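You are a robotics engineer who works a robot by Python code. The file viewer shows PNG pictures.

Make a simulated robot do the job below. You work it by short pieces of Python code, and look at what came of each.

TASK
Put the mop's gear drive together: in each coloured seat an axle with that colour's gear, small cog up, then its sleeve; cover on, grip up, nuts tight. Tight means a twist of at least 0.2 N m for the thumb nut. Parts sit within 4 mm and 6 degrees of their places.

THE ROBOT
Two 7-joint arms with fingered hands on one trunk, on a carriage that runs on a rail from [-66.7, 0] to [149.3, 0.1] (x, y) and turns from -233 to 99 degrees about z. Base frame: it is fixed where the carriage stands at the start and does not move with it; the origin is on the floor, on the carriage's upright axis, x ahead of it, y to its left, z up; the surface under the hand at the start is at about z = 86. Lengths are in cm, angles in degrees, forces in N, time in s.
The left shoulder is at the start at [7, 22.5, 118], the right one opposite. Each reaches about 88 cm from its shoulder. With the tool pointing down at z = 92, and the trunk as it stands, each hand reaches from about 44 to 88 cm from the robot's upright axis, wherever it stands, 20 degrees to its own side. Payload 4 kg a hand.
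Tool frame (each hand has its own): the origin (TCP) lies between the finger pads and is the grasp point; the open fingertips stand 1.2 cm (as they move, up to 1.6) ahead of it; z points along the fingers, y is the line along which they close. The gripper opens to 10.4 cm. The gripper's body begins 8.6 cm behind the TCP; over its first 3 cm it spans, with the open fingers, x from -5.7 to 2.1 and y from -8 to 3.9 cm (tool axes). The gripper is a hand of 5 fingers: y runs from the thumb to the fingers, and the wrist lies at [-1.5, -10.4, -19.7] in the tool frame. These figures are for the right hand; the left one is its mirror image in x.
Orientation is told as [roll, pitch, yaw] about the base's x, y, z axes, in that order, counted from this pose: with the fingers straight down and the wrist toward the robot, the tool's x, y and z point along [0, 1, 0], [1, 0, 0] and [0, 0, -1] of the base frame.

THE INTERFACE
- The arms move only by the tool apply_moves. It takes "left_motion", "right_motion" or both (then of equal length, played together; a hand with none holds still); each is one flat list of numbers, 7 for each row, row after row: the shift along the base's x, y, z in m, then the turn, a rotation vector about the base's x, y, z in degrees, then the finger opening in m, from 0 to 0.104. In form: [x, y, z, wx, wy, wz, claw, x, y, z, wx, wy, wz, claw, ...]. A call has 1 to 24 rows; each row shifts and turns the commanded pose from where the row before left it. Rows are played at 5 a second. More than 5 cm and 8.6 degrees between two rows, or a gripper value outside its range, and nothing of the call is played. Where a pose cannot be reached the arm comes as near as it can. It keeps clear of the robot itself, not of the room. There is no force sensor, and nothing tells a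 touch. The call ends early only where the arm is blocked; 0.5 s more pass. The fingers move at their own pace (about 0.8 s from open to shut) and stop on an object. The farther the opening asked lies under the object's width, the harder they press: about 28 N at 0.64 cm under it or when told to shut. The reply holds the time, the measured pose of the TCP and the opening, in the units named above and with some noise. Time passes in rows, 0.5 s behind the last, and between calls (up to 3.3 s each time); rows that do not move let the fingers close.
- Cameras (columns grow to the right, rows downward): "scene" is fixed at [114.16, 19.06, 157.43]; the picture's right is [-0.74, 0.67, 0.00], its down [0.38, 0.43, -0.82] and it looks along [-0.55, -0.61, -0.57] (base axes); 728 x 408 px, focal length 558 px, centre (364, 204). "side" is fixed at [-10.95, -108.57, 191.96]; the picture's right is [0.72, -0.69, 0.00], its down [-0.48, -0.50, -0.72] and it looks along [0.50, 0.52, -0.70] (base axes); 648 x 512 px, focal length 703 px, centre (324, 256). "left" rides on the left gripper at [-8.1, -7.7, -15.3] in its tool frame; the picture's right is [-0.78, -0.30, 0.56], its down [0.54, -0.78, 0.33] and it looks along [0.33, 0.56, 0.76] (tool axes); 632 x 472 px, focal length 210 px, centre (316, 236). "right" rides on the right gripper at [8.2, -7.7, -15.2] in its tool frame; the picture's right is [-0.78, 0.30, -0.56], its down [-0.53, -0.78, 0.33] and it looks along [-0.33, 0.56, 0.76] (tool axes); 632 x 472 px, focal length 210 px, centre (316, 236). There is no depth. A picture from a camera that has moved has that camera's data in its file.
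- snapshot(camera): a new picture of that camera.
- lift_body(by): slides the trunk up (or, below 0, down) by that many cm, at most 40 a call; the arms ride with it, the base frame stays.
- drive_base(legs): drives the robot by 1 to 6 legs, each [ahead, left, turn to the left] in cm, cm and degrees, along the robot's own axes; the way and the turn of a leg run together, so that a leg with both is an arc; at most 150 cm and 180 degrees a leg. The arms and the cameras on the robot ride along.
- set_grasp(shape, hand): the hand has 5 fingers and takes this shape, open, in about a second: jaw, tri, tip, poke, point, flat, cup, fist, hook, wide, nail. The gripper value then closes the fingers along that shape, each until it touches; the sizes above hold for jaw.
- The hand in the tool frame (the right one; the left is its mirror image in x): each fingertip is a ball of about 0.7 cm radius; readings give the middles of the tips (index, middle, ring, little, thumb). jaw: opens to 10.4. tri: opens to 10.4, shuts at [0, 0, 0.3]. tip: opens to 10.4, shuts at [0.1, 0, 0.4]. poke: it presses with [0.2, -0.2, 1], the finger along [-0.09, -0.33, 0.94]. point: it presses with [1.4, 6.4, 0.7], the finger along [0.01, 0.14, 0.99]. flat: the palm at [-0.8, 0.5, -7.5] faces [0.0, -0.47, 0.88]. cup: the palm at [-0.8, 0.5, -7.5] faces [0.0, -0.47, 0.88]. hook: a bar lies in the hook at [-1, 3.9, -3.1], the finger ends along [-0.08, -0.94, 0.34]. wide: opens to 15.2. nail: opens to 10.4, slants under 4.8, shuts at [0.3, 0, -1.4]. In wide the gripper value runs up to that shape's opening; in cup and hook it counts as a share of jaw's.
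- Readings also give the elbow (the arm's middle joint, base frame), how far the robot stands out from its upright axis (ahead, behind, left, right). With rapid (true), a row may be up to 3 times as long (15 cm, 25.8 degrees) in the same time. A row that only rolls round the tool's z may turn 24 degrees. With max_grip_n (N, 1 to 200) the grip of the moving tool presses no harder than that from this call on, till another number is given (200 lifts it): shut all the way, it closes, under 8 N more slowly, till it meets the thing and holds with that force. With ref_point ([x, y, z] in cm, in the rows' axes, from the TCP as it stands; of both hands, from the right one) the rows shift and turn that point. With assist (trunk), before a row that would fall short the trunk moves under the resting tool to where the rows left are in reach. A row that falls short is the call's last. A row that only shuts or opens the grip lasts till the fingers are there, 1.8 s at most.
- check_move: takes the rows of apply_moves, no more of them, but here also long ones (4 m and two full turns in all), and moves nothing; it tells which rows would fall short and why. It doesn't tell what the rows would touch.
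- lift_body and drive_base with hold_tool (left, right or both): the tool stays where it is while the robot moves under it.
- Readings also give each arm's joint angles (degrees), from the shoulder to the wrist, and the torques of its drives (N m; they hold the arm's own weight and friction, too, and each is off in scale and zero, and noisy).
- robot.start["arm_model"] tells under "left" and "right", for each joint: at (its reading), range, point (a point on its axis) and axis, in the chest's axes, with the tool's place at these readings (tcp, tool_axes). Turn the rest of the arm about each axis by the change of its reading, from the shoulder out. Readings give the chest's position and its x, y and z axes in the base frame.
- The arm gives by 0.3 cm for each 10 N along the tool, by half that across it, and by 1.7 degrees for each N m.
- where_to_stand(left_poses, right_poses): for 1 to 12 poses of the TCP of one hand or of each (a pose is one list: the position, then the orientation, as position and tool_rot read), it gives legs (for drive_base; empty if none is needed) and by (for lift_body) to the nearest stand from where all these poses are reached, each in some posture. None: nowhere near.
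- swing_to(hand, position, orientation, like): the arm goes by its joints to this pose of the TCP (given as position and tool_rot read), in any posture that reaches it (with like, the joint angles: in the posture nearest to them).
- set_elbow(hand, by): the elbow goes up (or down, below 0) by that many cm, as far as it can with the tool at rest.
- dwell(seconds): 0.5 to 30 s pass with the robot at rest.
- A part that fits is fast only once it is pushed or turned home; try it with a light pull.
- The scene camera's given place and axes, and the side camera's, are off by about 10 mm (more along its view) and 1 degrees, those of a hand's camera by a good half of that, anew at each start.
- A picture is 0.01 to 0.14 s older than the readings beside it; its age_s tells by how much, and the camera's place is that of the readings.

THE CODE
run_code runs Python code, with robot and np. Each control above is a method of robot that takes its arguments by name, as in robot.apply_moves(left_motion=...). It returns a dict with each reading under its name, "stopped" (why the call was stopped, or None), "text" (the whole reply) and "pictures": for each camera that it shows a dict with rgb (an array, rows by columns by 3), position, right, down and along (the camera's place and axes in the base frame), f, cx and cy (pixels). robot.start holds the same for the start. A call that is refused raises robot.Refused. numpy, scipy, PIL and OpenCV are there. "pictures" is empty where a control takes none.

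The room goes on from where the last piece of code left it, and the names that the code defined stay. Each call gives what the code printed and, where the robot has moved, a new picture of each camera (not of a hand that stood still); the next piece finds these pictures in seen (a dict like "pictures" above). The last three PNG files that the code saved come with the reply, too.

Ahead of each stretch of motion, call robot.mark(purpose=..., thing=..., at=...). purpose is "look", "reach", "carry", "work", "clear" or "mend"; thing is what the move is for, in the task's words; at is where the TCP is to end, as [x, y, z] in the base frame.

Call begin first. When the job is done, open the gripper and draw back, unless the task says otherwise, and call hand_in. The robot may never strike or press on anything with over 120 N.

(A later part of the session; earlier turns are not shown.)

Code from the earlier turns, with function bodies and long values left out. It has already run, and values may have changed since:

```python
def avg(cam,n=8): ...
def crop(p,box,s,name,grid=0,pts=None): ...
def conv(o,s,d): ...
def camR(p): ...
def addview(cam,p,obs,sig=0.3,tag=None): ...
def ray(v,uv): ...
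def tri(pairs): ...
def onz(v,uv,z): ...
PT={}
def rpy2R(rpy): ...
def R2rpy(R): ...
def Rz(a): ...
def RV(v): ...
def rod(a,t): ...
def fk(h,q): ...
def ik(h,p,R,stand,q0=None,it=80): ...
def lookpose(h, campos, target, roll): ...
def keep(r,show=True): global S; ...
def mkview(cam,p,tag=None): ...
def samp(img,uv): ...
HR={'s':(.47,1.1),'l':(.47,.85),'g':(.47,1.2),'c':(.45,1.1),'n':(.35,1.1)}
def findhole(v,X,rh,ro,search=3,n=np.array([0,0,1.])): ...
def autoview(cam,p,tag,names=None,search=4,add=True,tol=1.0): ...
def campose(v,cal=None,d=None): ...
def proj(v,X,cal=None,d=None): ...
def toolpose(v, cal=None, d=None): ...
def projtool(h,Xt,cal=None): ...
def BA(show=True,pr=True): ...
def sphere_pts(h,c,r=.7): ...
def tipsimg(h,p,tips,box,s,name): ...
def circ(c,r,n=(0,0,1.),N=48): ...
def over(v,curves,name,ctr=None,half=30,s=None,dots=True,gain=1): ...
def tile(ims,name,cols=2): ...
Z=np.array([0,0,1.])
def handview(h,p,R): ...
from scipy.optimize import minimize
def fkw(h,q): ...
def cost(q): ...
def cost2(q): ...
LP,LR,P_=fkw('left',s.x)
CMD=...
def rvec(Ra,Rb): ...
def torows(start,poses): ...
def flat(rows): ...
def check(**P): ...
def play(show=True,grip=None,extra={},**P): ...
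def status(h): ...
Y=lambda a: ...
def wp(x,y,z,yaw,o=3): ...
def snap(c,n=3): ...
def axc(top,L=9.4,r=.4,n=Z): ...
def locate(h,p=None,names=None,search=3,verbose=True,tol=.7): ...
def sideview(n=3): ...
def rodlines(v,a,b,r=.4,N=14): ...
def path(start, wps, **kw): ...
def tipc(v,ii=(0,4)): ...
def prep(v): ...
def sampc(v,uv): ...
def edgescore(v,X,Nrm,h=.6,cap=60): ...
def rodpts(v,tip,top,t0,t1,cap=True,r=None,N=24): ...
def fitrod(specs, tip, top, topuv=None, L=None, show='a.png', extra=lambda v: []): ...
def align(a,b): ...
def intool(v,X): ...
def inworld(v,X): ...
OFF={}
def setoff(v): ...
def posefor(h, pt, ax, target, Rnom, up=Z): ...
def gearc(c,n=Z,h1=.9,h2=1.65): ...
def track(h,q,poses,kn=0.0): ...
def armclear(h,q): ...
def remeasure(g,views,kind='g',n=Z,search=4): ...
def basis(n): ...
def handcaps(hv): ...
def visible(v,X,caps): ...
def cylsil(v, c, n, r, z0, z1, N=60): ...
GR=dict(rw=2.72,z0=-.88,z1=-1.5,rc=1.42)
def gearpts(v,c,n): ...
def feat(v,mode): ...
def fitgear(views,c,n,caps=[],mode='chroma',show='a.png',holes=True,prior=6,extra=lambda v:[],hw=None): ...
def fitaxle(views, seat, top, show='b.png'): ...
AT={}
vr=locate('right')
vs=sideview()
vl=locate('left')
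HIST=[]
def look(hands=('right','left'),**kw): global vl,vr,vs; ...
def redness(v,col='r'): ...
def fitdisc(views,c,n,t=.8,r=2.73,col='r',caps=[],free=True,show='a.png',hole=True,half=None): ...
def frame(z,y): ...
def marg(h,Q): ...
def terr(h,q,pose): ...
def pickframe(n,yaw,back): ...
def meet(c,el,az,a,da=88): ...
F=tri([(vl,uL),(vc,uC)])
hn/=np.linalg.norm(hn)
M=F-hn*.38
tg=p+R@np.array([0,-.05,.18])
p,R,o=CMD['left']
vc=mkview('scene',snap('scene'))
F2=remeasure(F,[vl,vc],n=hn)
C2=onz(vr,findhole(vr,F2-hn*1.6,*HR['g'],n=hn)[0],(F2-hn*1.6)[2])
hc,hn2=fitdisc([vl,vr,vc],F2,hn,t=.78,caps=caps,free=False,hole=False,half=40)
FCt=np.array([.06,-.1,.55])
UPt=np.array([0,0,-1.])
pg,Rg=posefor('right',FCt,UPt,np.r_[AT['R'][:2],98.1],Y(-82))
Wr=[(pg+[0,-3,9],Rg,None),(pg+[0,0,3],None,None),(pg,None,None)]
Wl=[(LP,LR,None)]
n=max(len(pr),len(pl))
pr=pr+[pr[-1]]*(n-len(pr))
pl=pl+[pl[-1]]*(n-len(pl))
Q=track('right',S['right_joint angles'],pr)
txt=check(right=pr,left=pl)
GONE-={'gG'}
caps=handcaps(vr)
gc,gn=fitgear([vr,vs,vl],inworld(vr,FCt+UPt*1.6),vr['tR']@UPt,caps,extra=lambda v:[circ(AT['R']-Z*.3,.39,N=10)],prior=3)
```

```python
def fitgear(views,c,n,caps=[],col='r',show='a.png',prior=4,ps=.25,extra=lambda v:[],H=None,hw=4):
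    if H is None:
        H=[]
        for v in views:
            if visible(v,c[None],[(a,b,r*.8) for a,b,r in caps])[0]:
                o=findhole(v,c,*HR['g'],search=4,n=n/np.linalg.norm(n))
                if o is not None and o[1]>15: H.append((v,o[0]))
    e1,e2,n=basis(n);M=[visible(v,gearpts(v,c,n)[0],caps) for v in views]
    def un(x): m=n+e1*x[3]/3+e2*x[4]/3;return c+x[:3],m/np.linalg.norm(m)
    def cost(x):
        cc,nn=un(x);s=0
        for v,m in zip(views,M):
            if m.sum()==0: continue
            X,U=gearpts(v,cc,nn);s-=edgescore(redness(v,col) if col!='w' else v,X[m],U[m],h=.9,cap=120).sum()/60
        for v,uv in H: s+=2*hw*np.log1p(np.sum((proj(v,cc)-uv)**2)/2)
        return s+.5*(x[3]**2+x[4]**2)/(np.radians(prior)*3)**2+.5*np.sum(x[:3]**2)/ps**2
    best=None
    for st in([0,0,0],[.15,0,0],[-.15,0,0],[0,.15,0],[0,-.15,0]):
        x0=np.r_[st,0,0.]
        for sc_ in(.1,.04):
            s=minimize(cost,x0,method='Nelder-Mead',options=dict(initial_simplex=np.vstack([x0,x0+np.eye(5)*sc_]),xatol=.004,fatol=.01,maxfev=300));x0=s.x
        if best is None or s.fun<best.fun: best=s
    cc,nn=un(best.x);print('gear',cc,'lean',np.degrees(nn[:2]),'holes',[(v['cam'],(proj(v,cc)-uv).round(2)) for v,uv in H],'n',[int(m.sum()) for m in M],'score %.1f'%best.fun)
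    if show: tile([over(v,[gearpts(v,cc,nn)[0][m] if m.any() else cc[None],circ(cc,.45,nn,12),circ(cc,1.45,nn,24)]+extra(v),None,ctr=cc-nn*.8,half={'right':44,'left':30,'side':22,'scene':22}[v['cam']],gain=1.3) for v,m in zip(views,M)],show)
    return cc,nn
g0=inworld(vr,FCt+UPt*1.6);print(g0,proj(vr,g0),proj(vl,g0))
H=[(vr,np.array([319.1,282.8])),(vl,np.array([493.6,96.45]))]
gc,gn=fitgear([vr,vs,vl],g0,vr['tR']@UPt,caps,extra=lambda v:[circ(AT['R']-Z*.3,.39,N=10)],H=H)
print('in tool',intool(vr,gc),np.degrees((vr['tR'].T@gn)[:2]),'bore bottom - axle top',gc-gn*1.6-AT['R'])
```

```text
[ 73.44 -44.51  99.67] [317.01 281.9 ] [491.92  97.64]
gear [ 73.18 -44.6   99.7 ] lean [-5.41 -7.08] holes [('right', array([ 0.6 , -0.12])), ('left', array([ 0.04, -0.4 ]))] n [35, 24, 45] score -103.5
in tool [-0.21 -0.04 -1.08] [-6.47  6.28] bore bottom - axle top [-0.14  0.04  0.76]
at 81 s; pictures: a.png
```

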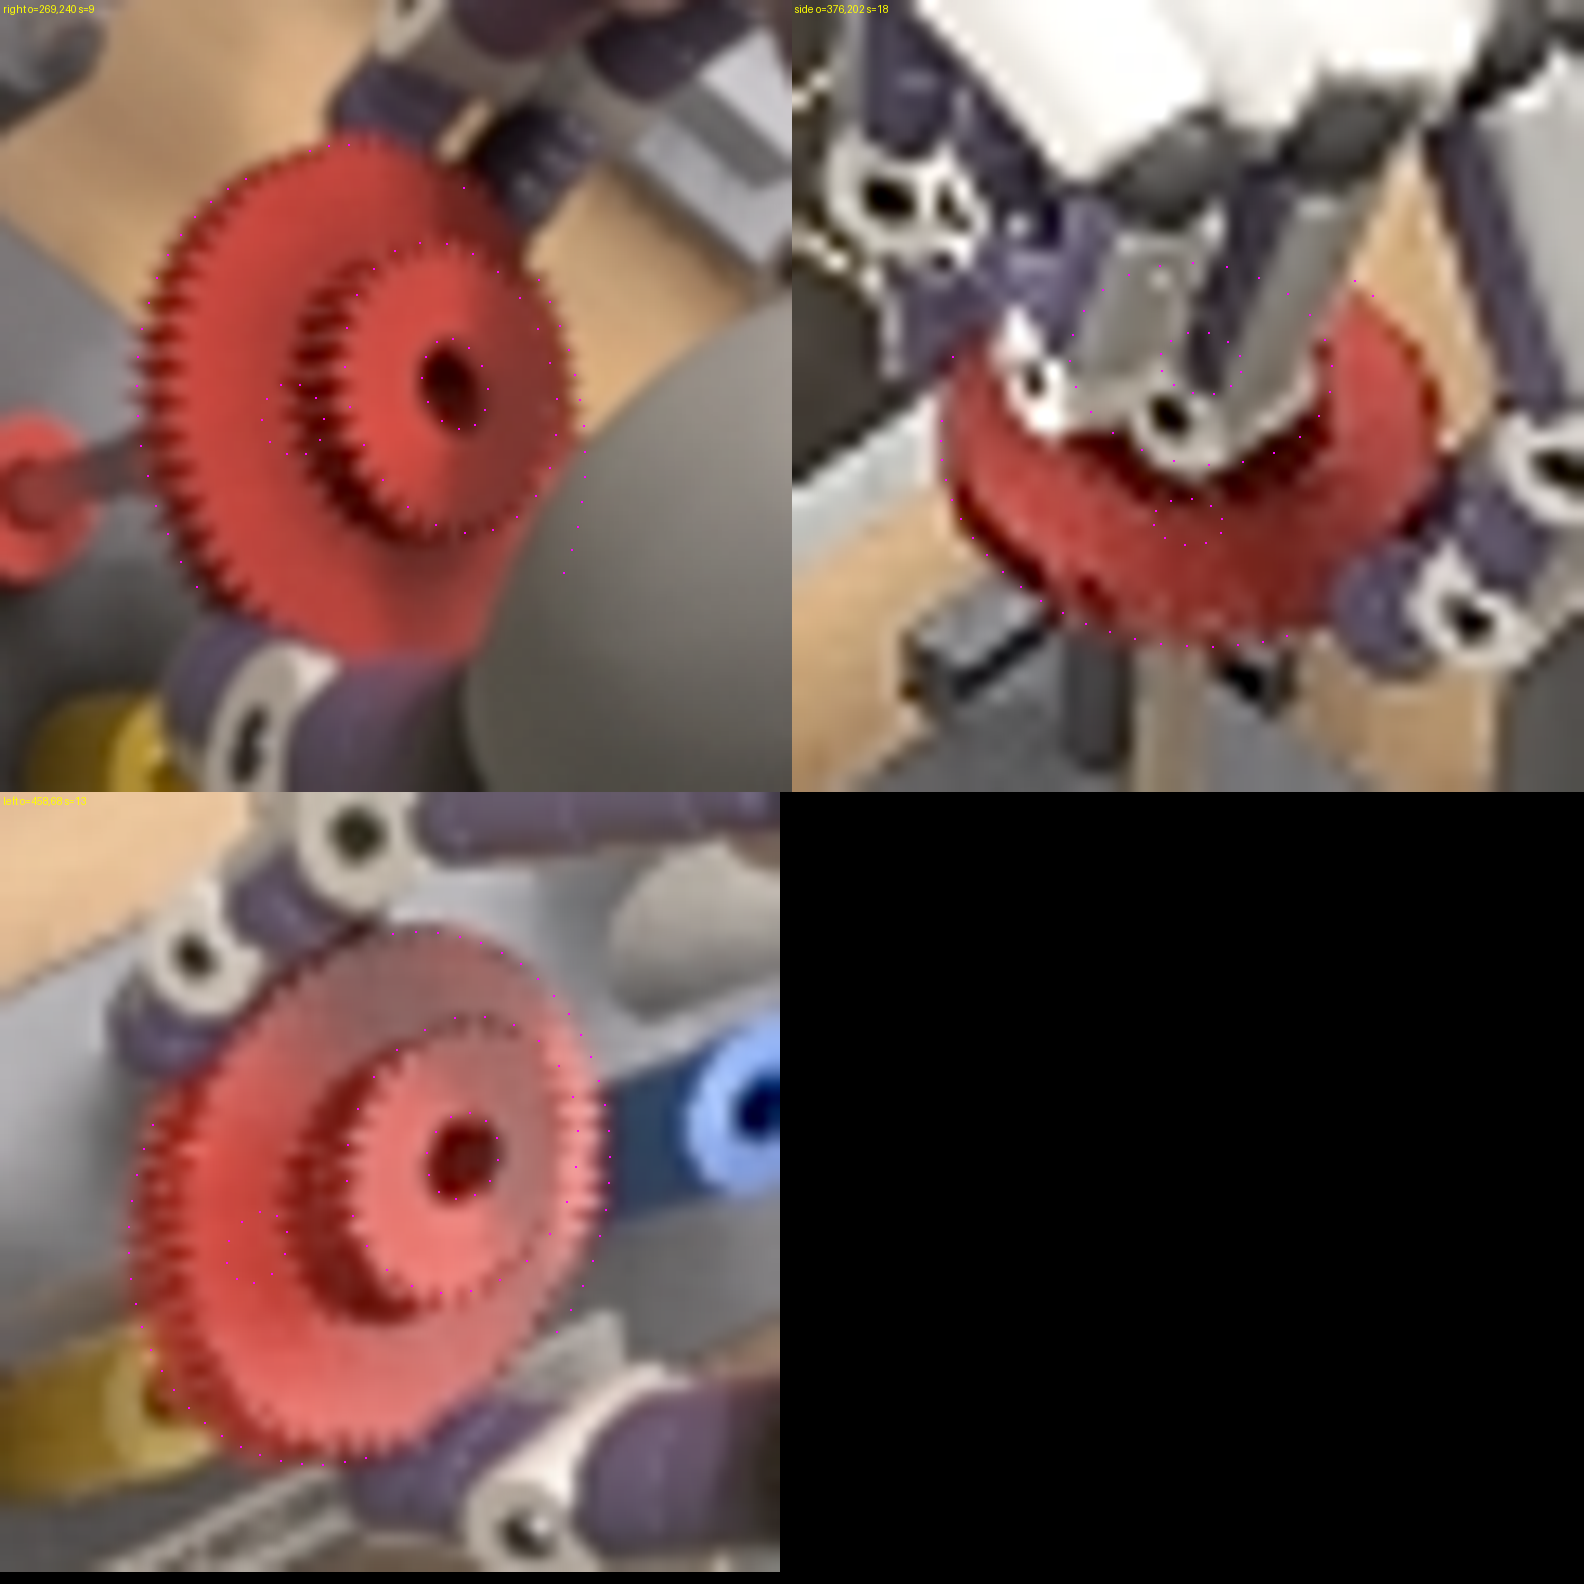

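```python
box=(275,245,355,325)
ims=[crop(HIST[i]['vr'],box,10,None,grid=10) for i in(-3,-2,-1)]
bl=(HIST[-3]['vr']['rgb'].astype(int)).copy();bl[...,1]=HIST[-1]['vr']['rgb'][...,0];bl[...,2]=HIST[-1]['vr']['rgb'][...,0]
tile(ims+[crop(bl.astype(np.uint8),box,10,None)],'a.png')
for i in(-3,-2,-1):
    v=HIST[i]['vr'];print(findhole(v,inworld(v,FCt+UPt*1.6),*HR['g'],search=4,n=v['tR']@UPt))
```

```text
(array([318.63, 280.95]), np.float64(79.0645533908688))
(array([318.45, 281.89]), np.float64(74.61781555513423))
(array([323.2 , 285.08]), np.float64(61.64286376820032))
at 81 s; pictures: a.png
```

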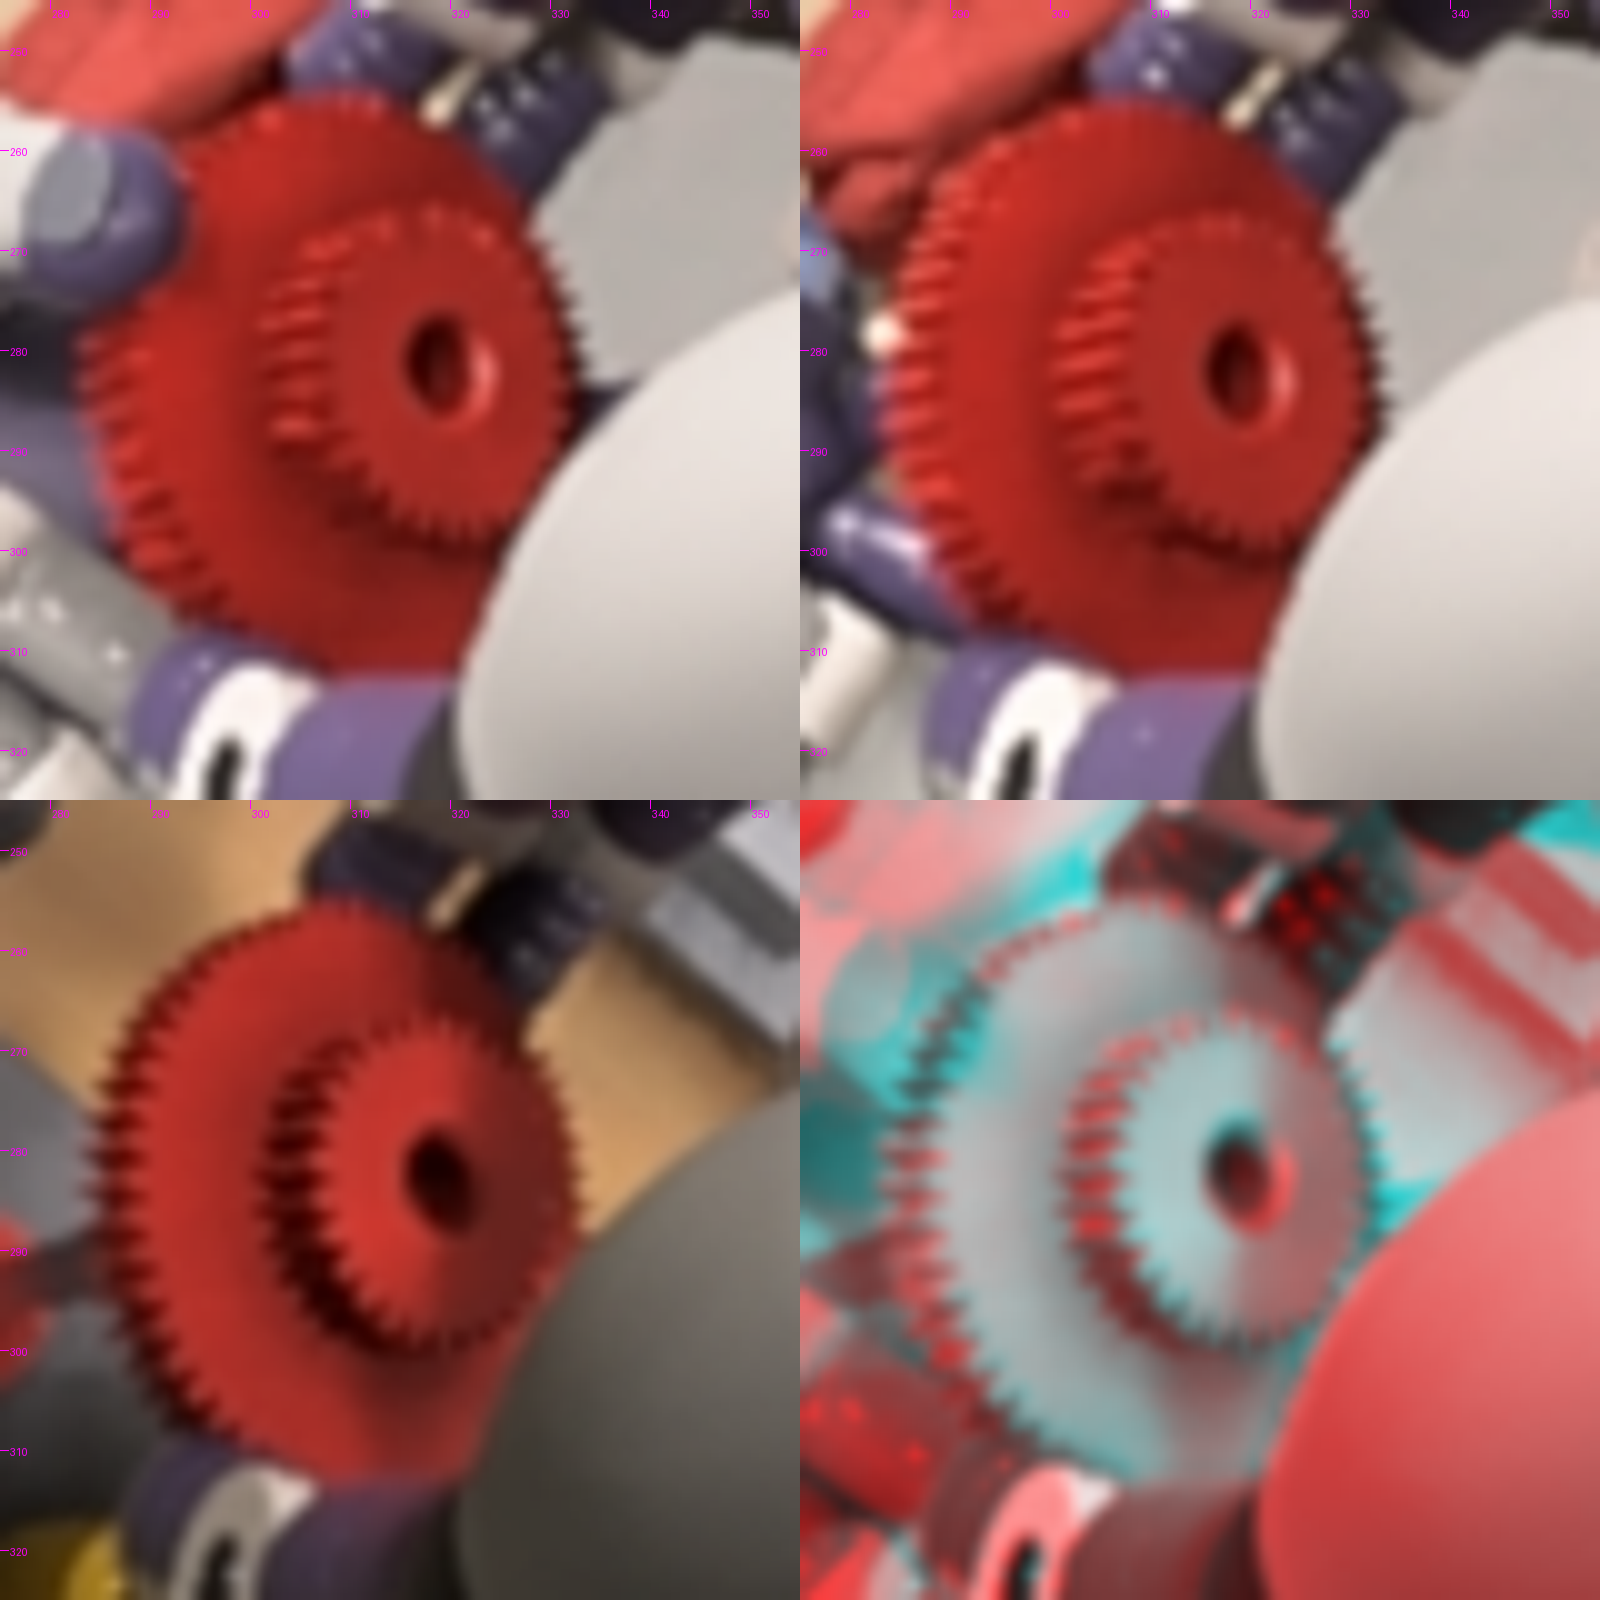

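```python
setoff(vr)
GCt=intool(vr,gc)+[.02,-.02,0];GNt=np.array([np.radians(-5.3),np.radians(4.8),-1]);GNt/=np.linalg.norm(GNt)
FCt=GCt-GNt*1.6;print(FCt)
p1,Rg=posefor('right',FCt,GNt,np.r_[AT['R'][:2],97.7],Y(-82))
pr=path(CMD['right'],[(p1,Rg,None)],vmax=1.5,wmax=3,acc=1.)+path((p1,Rg,0),[(p1-Z*2.6,None,None)],vmax=.6,acc=.3)
robot.mark(purpose='work',thing='red gear onto its axle',at=(p1-Z*7.8).tolist())
play(right=pr)
look()
g=inworld(vr,GCt);print(g,g-AT['R'])
tile([over(v,gearc(g,vr['tR']@GNt,.8,1.6)+[circ(AT['R']-Z*.3,.39,N=10)],None,ctr=g,half=hh,gain=1.2) for v,hh in((vr,44),(vl,30),(vs,22))],'a.png')
```

```text
[-0.04 -0.2   0.51]
t 83.9 right pos [ 73.78 -44.56  95.64] err [ 0.2  -0.08 -0.09] rot [-5.1, -4.9, -81.5] rerr [-0.14 -0.07  0.07] open 4.62 
  tips [[0.9, 2.92, 0.4], [-0.94, 3.13, 0.35], [-2.43, -0.46, -6.51], [-3.64, -0.56, -7.16], [0.01, -3.36, 0.37]] 
  q [33.0, 25.8, -63.6, 125.3, 3.4, -96.7, 57.7] tau [11.81, 0.83, 3.76, 4.02, -0.34, 0.37, 0.14]
right kept ['cA', 'cB', 'cR', 'gG', 'gW', 'gY', 'n1', 'sB', 'sW'] rms 0.08 d [ 0.02 -0.04 -0.15 -0.01 -0.05  0.01]
  tool [ 73.66 -44.51  95.66] [ -5.2   -4.91 -81.54] off [ 0.08 -0.03 -0.06] [-0.17  0.02  0.01]
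left kept ['cB', 'cY', 'gG', 'gW', 'n1'] rms 0.08 d [-0.07 -0.06 -0.06  0.09 -0.01 -0.08]
  tool [106.49 -39.93 117.6 ] [-20.08  53.25 -94.21] off [0.04 0.14 0.03] [-0.01 -0.11  0.03]
[ 73.54 -44.37  96.75] [ 0.08  0.07 -0.61]
at 84 s; pictures: scene, right, side, a.png
```

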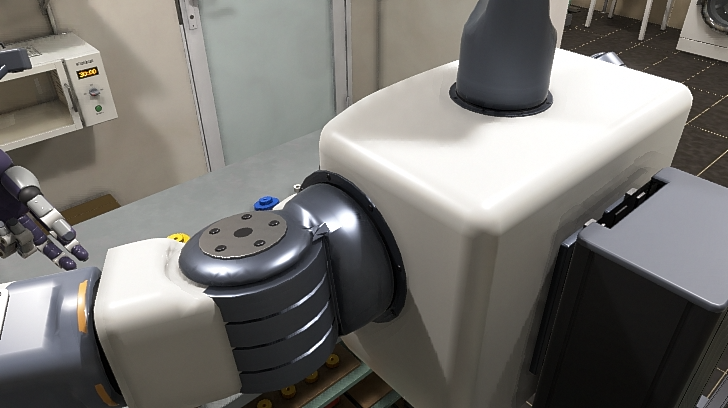

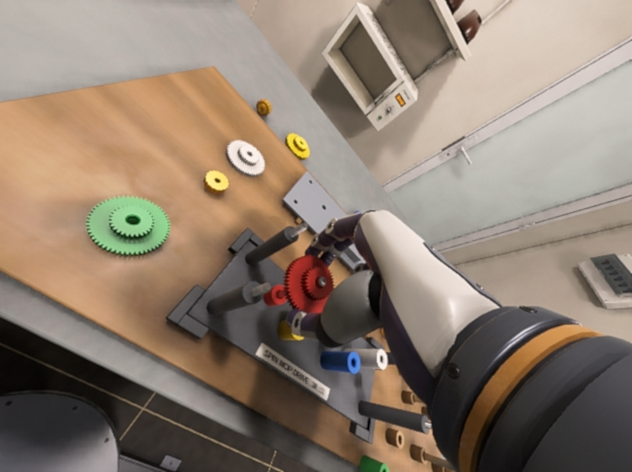

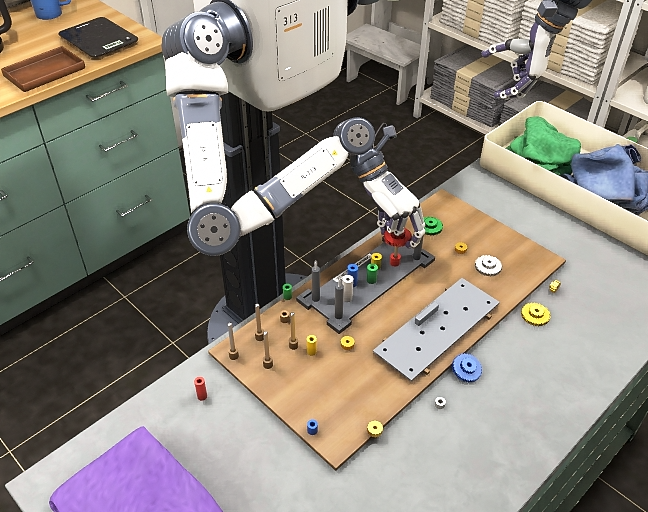

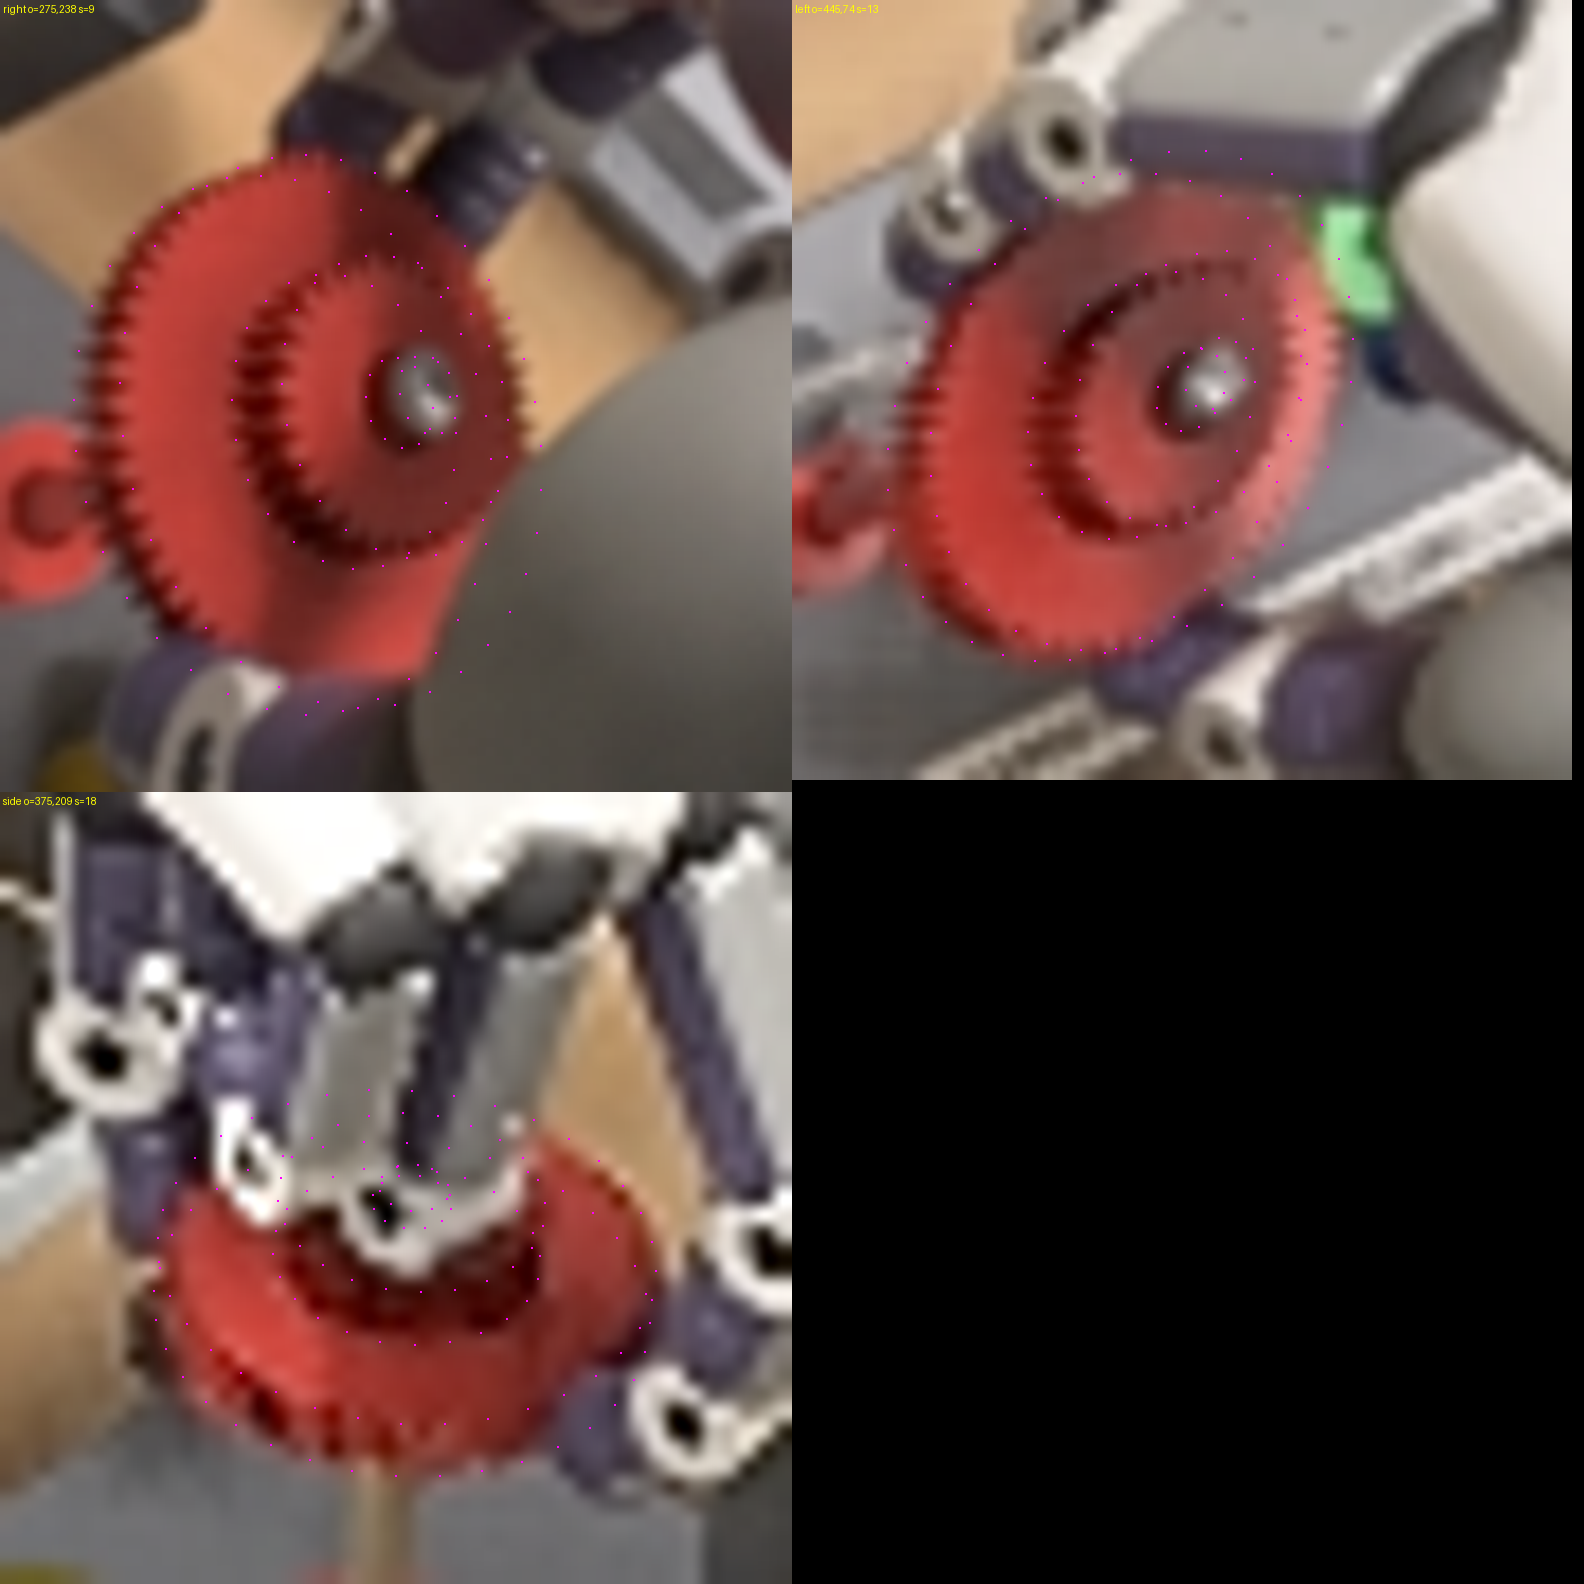

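```python
p,R,o=CMD['right']
play(right=path(CMD['right'],[(p+[-.06,-.04,-5.15],None,None)],vmax=1.2,acc=.4))
look()
g=inworld(vr,GCt);print(g,g-PT['sR'])
g=PT['sR']+Z*1.6
tile([over(v,gearc(g,Z,.8,1.6)+[circ(AT['R']-Z*.3,.39,N=10)],None,ctr=g+Z*2,half=hh,gain=1.3) for v,hh in((vr,66),(vl,40),(vs,33))],'a.png')
```

```text
t 85.5 right pos [ 73.55 -44.58  90.6 ] err [ 0.03 -0.06  0.02] rot [-5.1, -5.0, -81.6] rerr [-0.24 -0.09 -0.03] open 4.62 
  tips [[0.9, 2.92, 0.4], [-0.86, 3.05, 0.38], [-2.43, -0.46, -6.51], [-3.64, -0.56, -7.16], [0.01, -3.36, 0.37]] 
  q [29.6, 27.3, -66.7, 120.0, -0.9, -88.7, 60.2] tau [10.84, 0.98, 3.31, 4.08, -0.36, 0.28, 0.11]
right kept ['cA', 'cB', 'cR', 'gG', 'gW', 'gY', 'n1'] rms 0.24 d [-0.03 -0.14 -0.03  0.08 -0.06 -0.02]
  tool [ 73.58 -44.56  90.58] [ -5.32  -4.92 -81.55] off [ 0.07 -0.04  0.  ] [-0.19  0.14  0.  ]
left kept ['cB', 'cY', 'gG', 'gW', 'lG', 'n1', 'sW'] rms 0.09 d [-0.12 -0.08 -0.08  0.04  0.08 -0.11]
  tool [106.51 -39.94 117.63] [-20.16  53.33 -94.23] off [0.06 0.12 0.06] [ 0.08 -0.07  0.08]
[ 73.47 -44.42  91.66] [-0.03  0.    1.79]
at 86 s; pictures: scene, right, side, a.png
```

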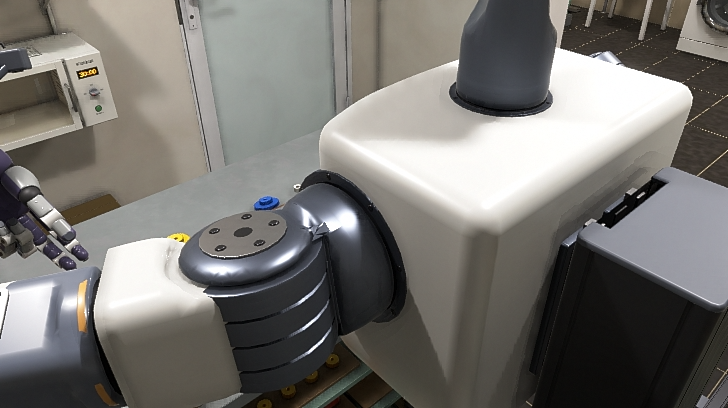

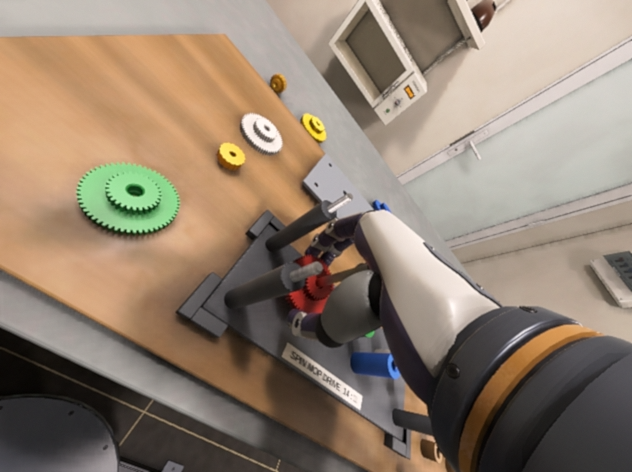

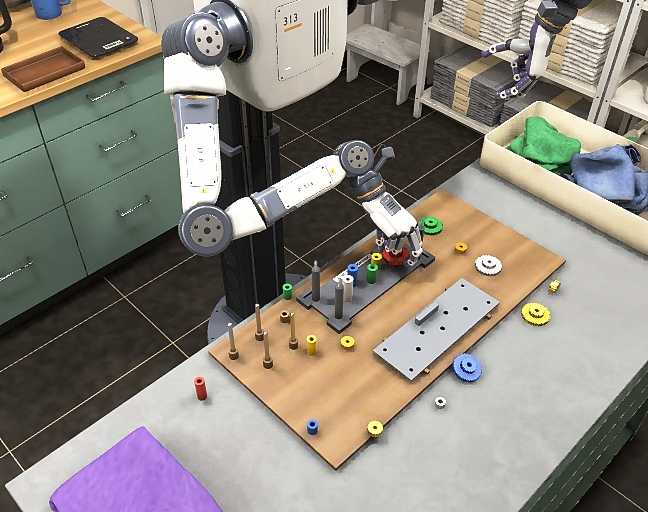

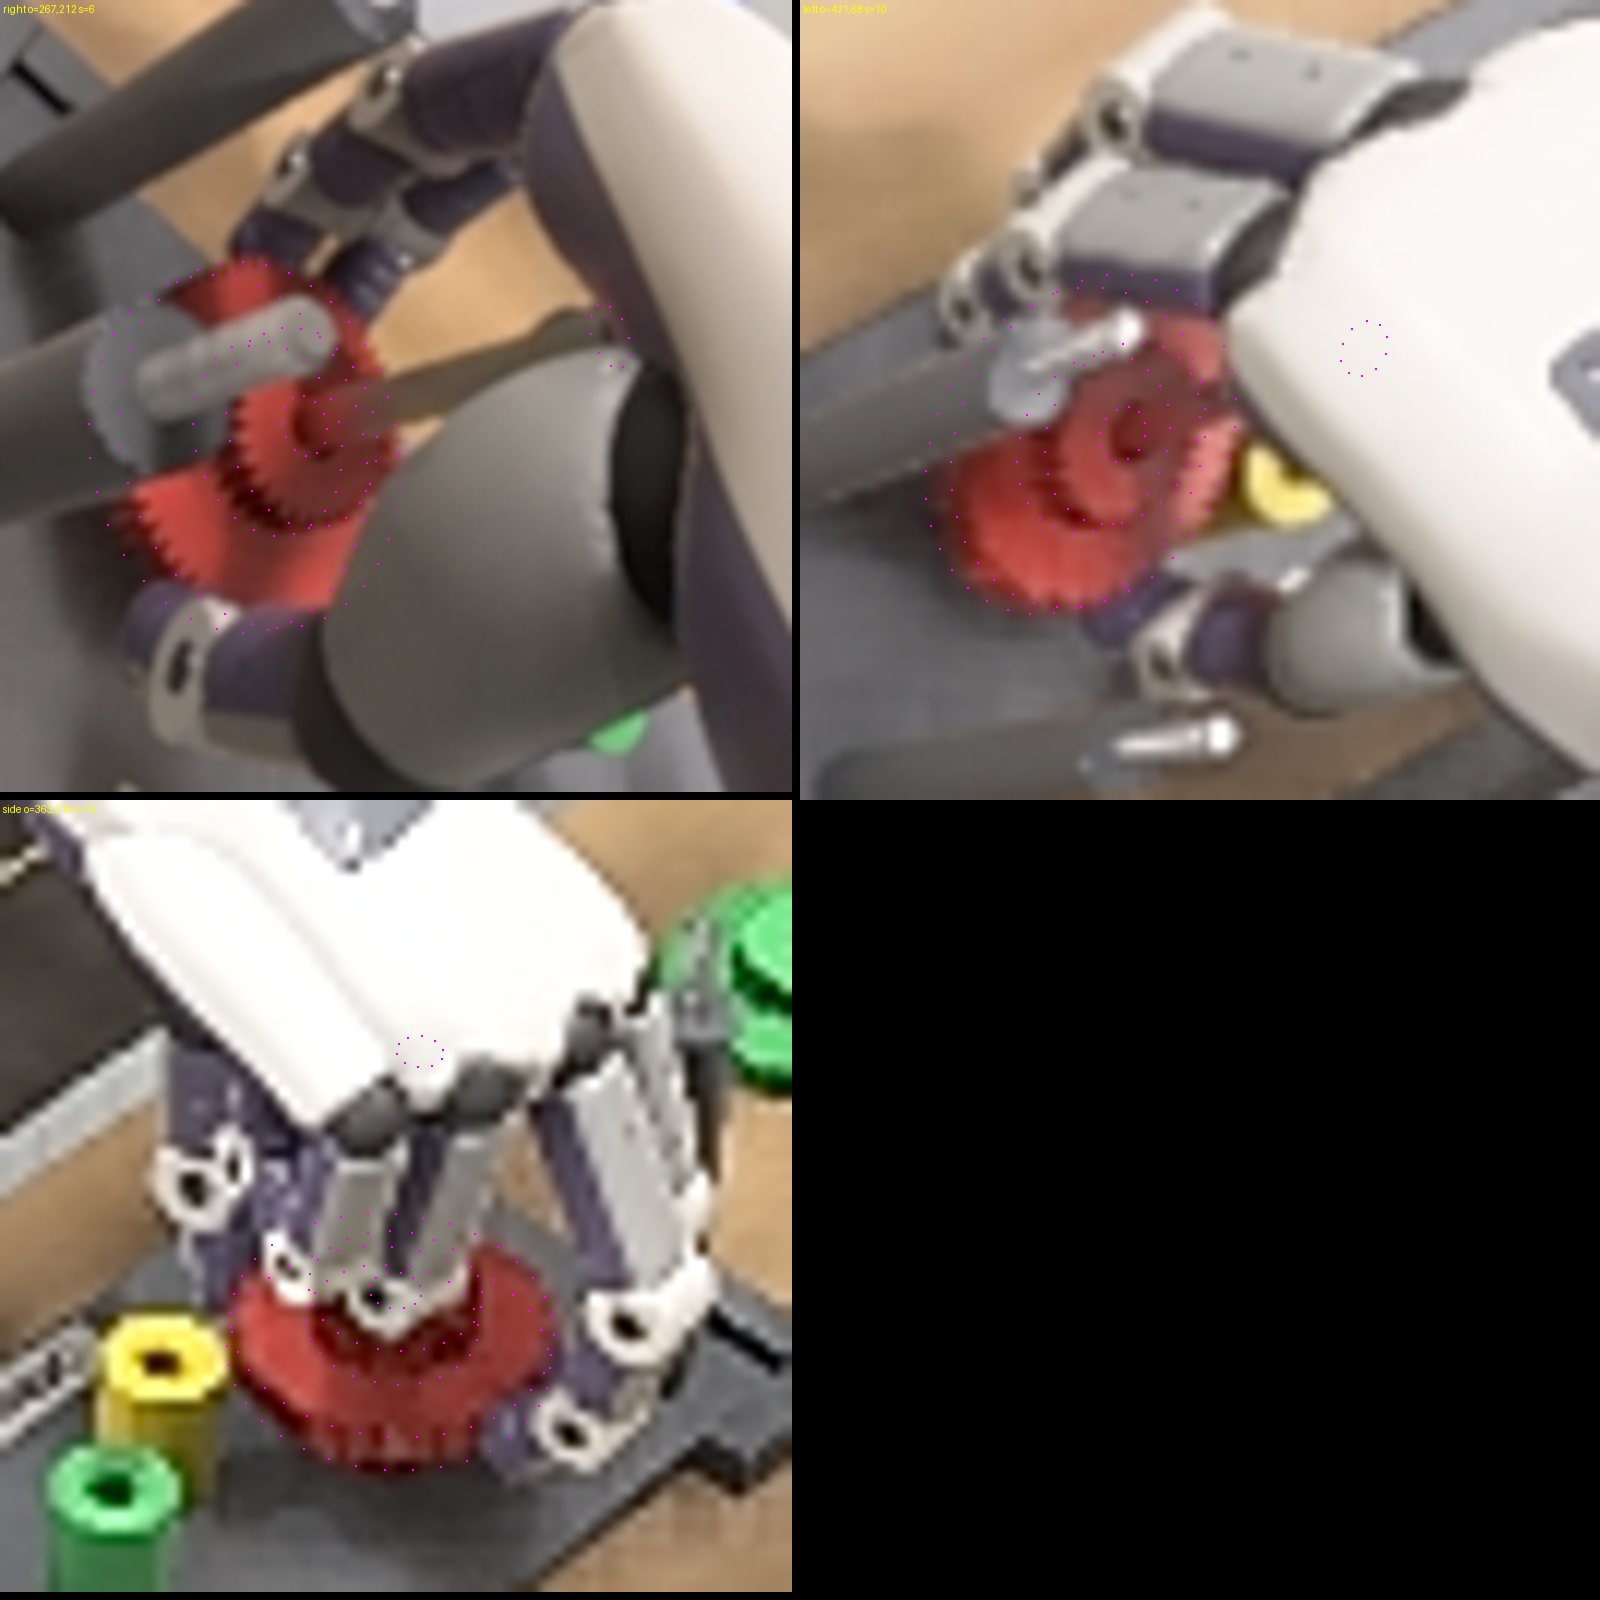

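```python
print('towel',onz(vs,(145,430),91),onz(vs,(222,511),90))
p,R,o=CMD['right']
robot.mark(purpose='clear',thing='red gear',at=(p+Z*10).tolist())
play(right=[(p,R,6.4)],show=False)
tg=PT['lR']+Z*3.5
pr=path(CMD['right'],[(p+Z*11.5,None,None),([tg[0],tg[1],102],Y(-82),None),(tg,None,None)])
txt=check(right=pr);assert txt.startswith('every row'),txt
robot.mark(purpose='reach',thing='red sleeve',at=PT['lR'].tolist())
play(right=pr,show=False)
keep(robot.set_grasp(shape='tip',hand='right'),False);CMD['right'][2]=10.4;status('right')
look()
print(remeasure(PT['lR'],[vr,vs],'l'),PT['lR'])
g=PT['sR']+Z*1.6
gc,gn=fitgear([vs,vl],g,Z,[],H=[],show='a.png',prior=2)
```

```text
towel [ 12.19 -43.54  91.  ] [ 12.75 -62.88  90.  ]
t 92.2 right pos [ 24.84 -41.85  94.04] err [ 0.15 -0.17 -0.12] rot [0.2, -0.1, -82.1] rerr [-0.07 -0.21 -0.1 ] open 9.06 
  tips [[0.15, 5.73, 0.23], [-0.88, -0.44, -4.36], [-2.48, -0.71, -5.58], [-3.61, -0.78, -6.23], [0.02, -5.93, 0.12]] 
  q [-29.8, 116.9, -30.3, 101.1, 71.2, 11.7, 35.5] tau [9.0, 16.54, 2.89, -3.53, 0.27, 0.49, 0.11]
right kept ['cC', 'cD', 'cW', 'lB', 'lR', 'lW', 'lY', 'n2', 'n3'] rms 0.24 d [ 0.14 -0.19 -0.13 -0.04 -0.02 -0.04]
  tool [ 24.73 -41.69  94.09] [ -0.01  -0.11 -82.03] off [ 0.03 -0.01 -0.06] [-0.11 -0.   -0.03]
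left kept ['cB', 'cY', 'gG', 'gW', 'lG', 'n1', 'sB', 'sG', 'sW', 'sY'] rms 0.10 d [-0.12 -0.08 -0.09  0.02  0.08 -0.11]
  tool [106.5  -39.95 117.63] [-20.15  53.35 -94.22] off [0.05 0.11 0.06] [ 0.1  -0.07  0.08]
tri [ 24.67 -41.7   90.6 ] [('right', array([0.04, 0.08])), ('side', array([ 0.05, -0.01]))]
[ 24.67 -41.7   90.6 ] [ 24.69 -41.68  90.66]
gear [ 73.54 -44.46  91.7 ] lean [ 2.39 -2.53] holes [] n [60, 60] score -123.2
at 94 s; pictures: scene, right, side, a.png
```

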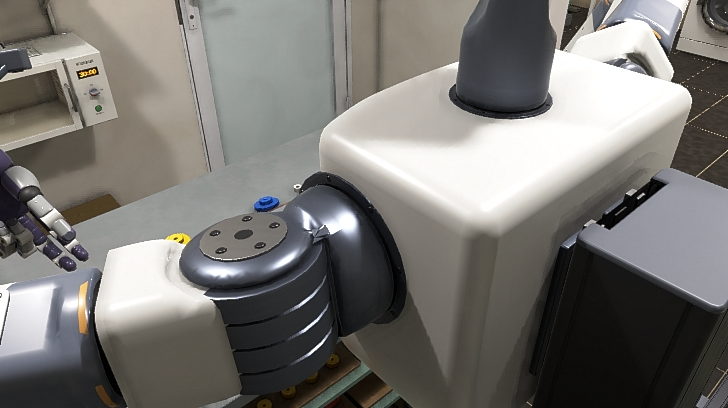

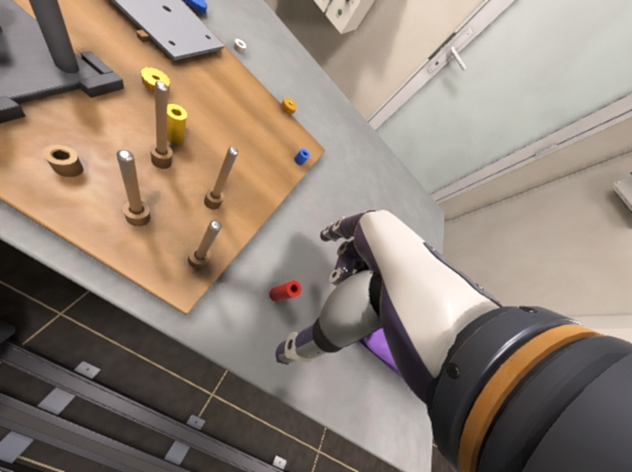

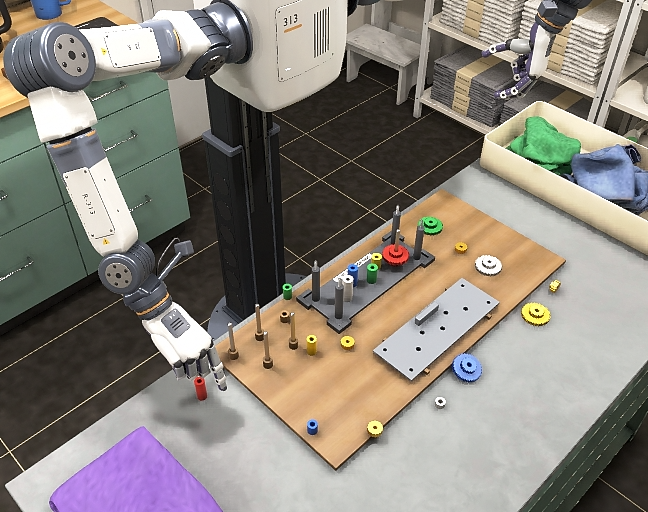

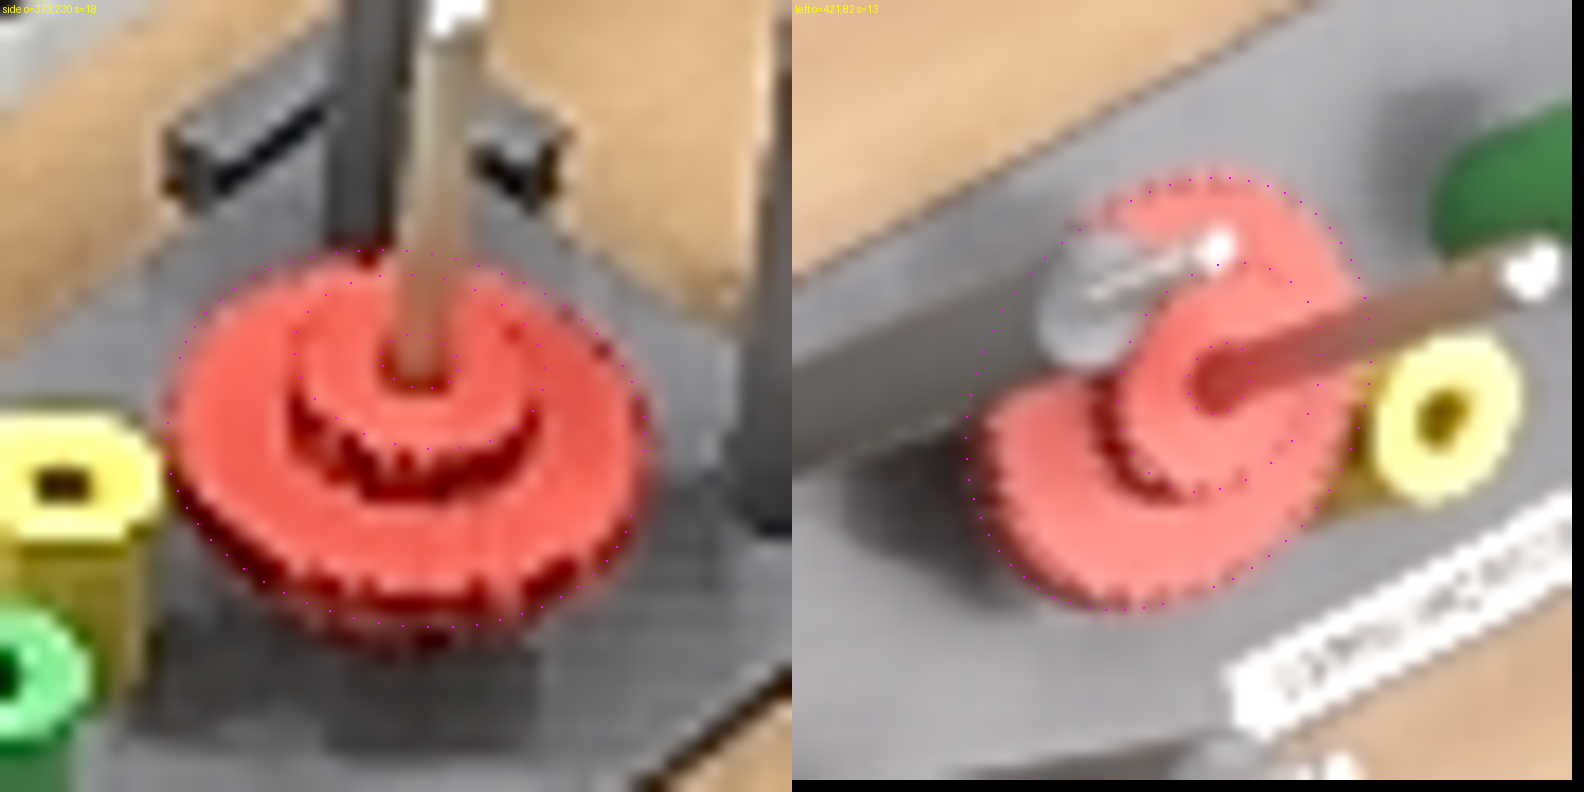

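```python
print(S['right_elbow'])
route=[wp(24.7,-41.7,90.2,-82),wp(24.7,-41.7,104,-82),wp(50,-46,104,-75),wp(73.5,-44.4,104,-80),wp(73.5,-44.4,96,-80),wp(73.5,-44.4,101,-80),wp(43.6,-45.4,100,-70),wp(43.6,-45.4,95.8,-70),wp(43.6,-45.4,109,-70),wp(70,-42.3,109,-80),wp(70,-42.3,96,-80)]
print(check(right=route))
Q=track('right',S['right_joint angles'],path(CMD['right'],route[:5]));print(Q[::3].round())
```

```text
[25.2, -15.8, 141.53]
right hand would fall short: row 4, 5, 6, 7, 11 (row 4: joint 1, 2 at its end (1 is at the shoulder); short by 4.0 cm and 1.0 degrees; another posture of the arm reaches the last pose; with assist the robot looks for a place from which the rows are in reach)
right fingertips at the last pose, as now bent (base frame): [[71.2, -48.1, 95.7], [69.1, -42.1, 100.6], [67.5, -42.1, 101.5], [66.4, -42.2, 102.1], [69.0, -36.6, 95.8]]
[[-31. 114. -28. 100.  71.  10.  34.]
 [-27. 125. -36. 104.  71.  16.  41.]
 [-20. 134. -35. 115.  76.  12.  42.]
 [-10. 104. -11. 126.  63. -33.  42.]
 [-50. 118.  29. 133.  45. -42.  75.]
 [-63. 141.  46. 134.  43. -57. 101.]
 [-66. 147.  50. 130.  39. -64. 116.]]
at 96 s; pictures: scene, side
```

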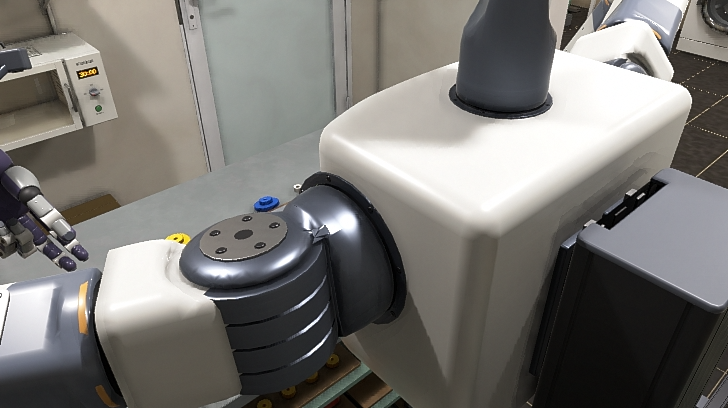

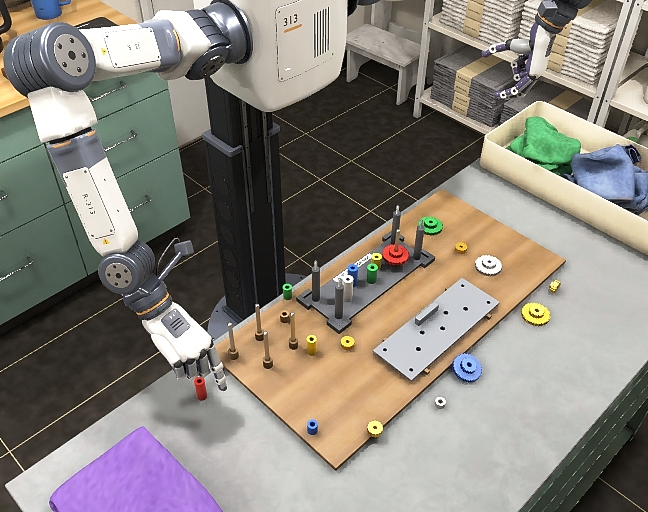

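```python
robot.mark(purpose='reach',thing='red sleeve',at=PT['lR'].tolist())
keep(robot.set_elbow(hand='right',by=-24),False);status('right');print(S['right_elbow'],S['stopped'])
print(check(right=route)[:300])
vr=locate('right')
```

```text
t 98.9 right pos [ 24.75 -41.73  94.04] err [ 0.06 -0.05 -0.12] rot [0.2, -0.1, -82.1] rerr [-0.07 -0.21 -0.1 ] open 9.07 
  tips [[0.15, 5.73, 0.23], [-0.93, -0.43, -4.66], [-2.48, -0.71, -5.58], [-3.61, -0.78, -6.23], [0.02, -5.93, 0.12]] 
  q [-6.3, 104.7, -39.5, 101.2, -50.3, 6.8, 145.8] tau [7.02, 20.23, 5.33, -2.26, 0.33, -0.56, 0.05]
[22.74, -9.75, 136.86] None
right hand would fall short: row 4, 5, 6, 7, 11 (row 4: joint 1, 2 at its end (1 is at the shoulder); short by 4.0 cm and 1.0 degrees; another posture of the arm reaches the last pose; with assist the robot looks for a place from which the rows are in reach)
right fingertips at the last pose, as now
right kept ['cC', 'cD', 'cW', 'lB', 'lR', 'lW', 'lY', 'n2', 'n3'] rms 0.18 d [ 0.14 -0.17 -0.11  0.   -0.02 -0.05]
  tool [ 24.75 -41.71  94.07] [ -0.    -0.14 -81.99] off [ 0.06 -0.03 -0.09] [-0.14 -0.02  0.01]
at 99 s; pictures: scene, side
```

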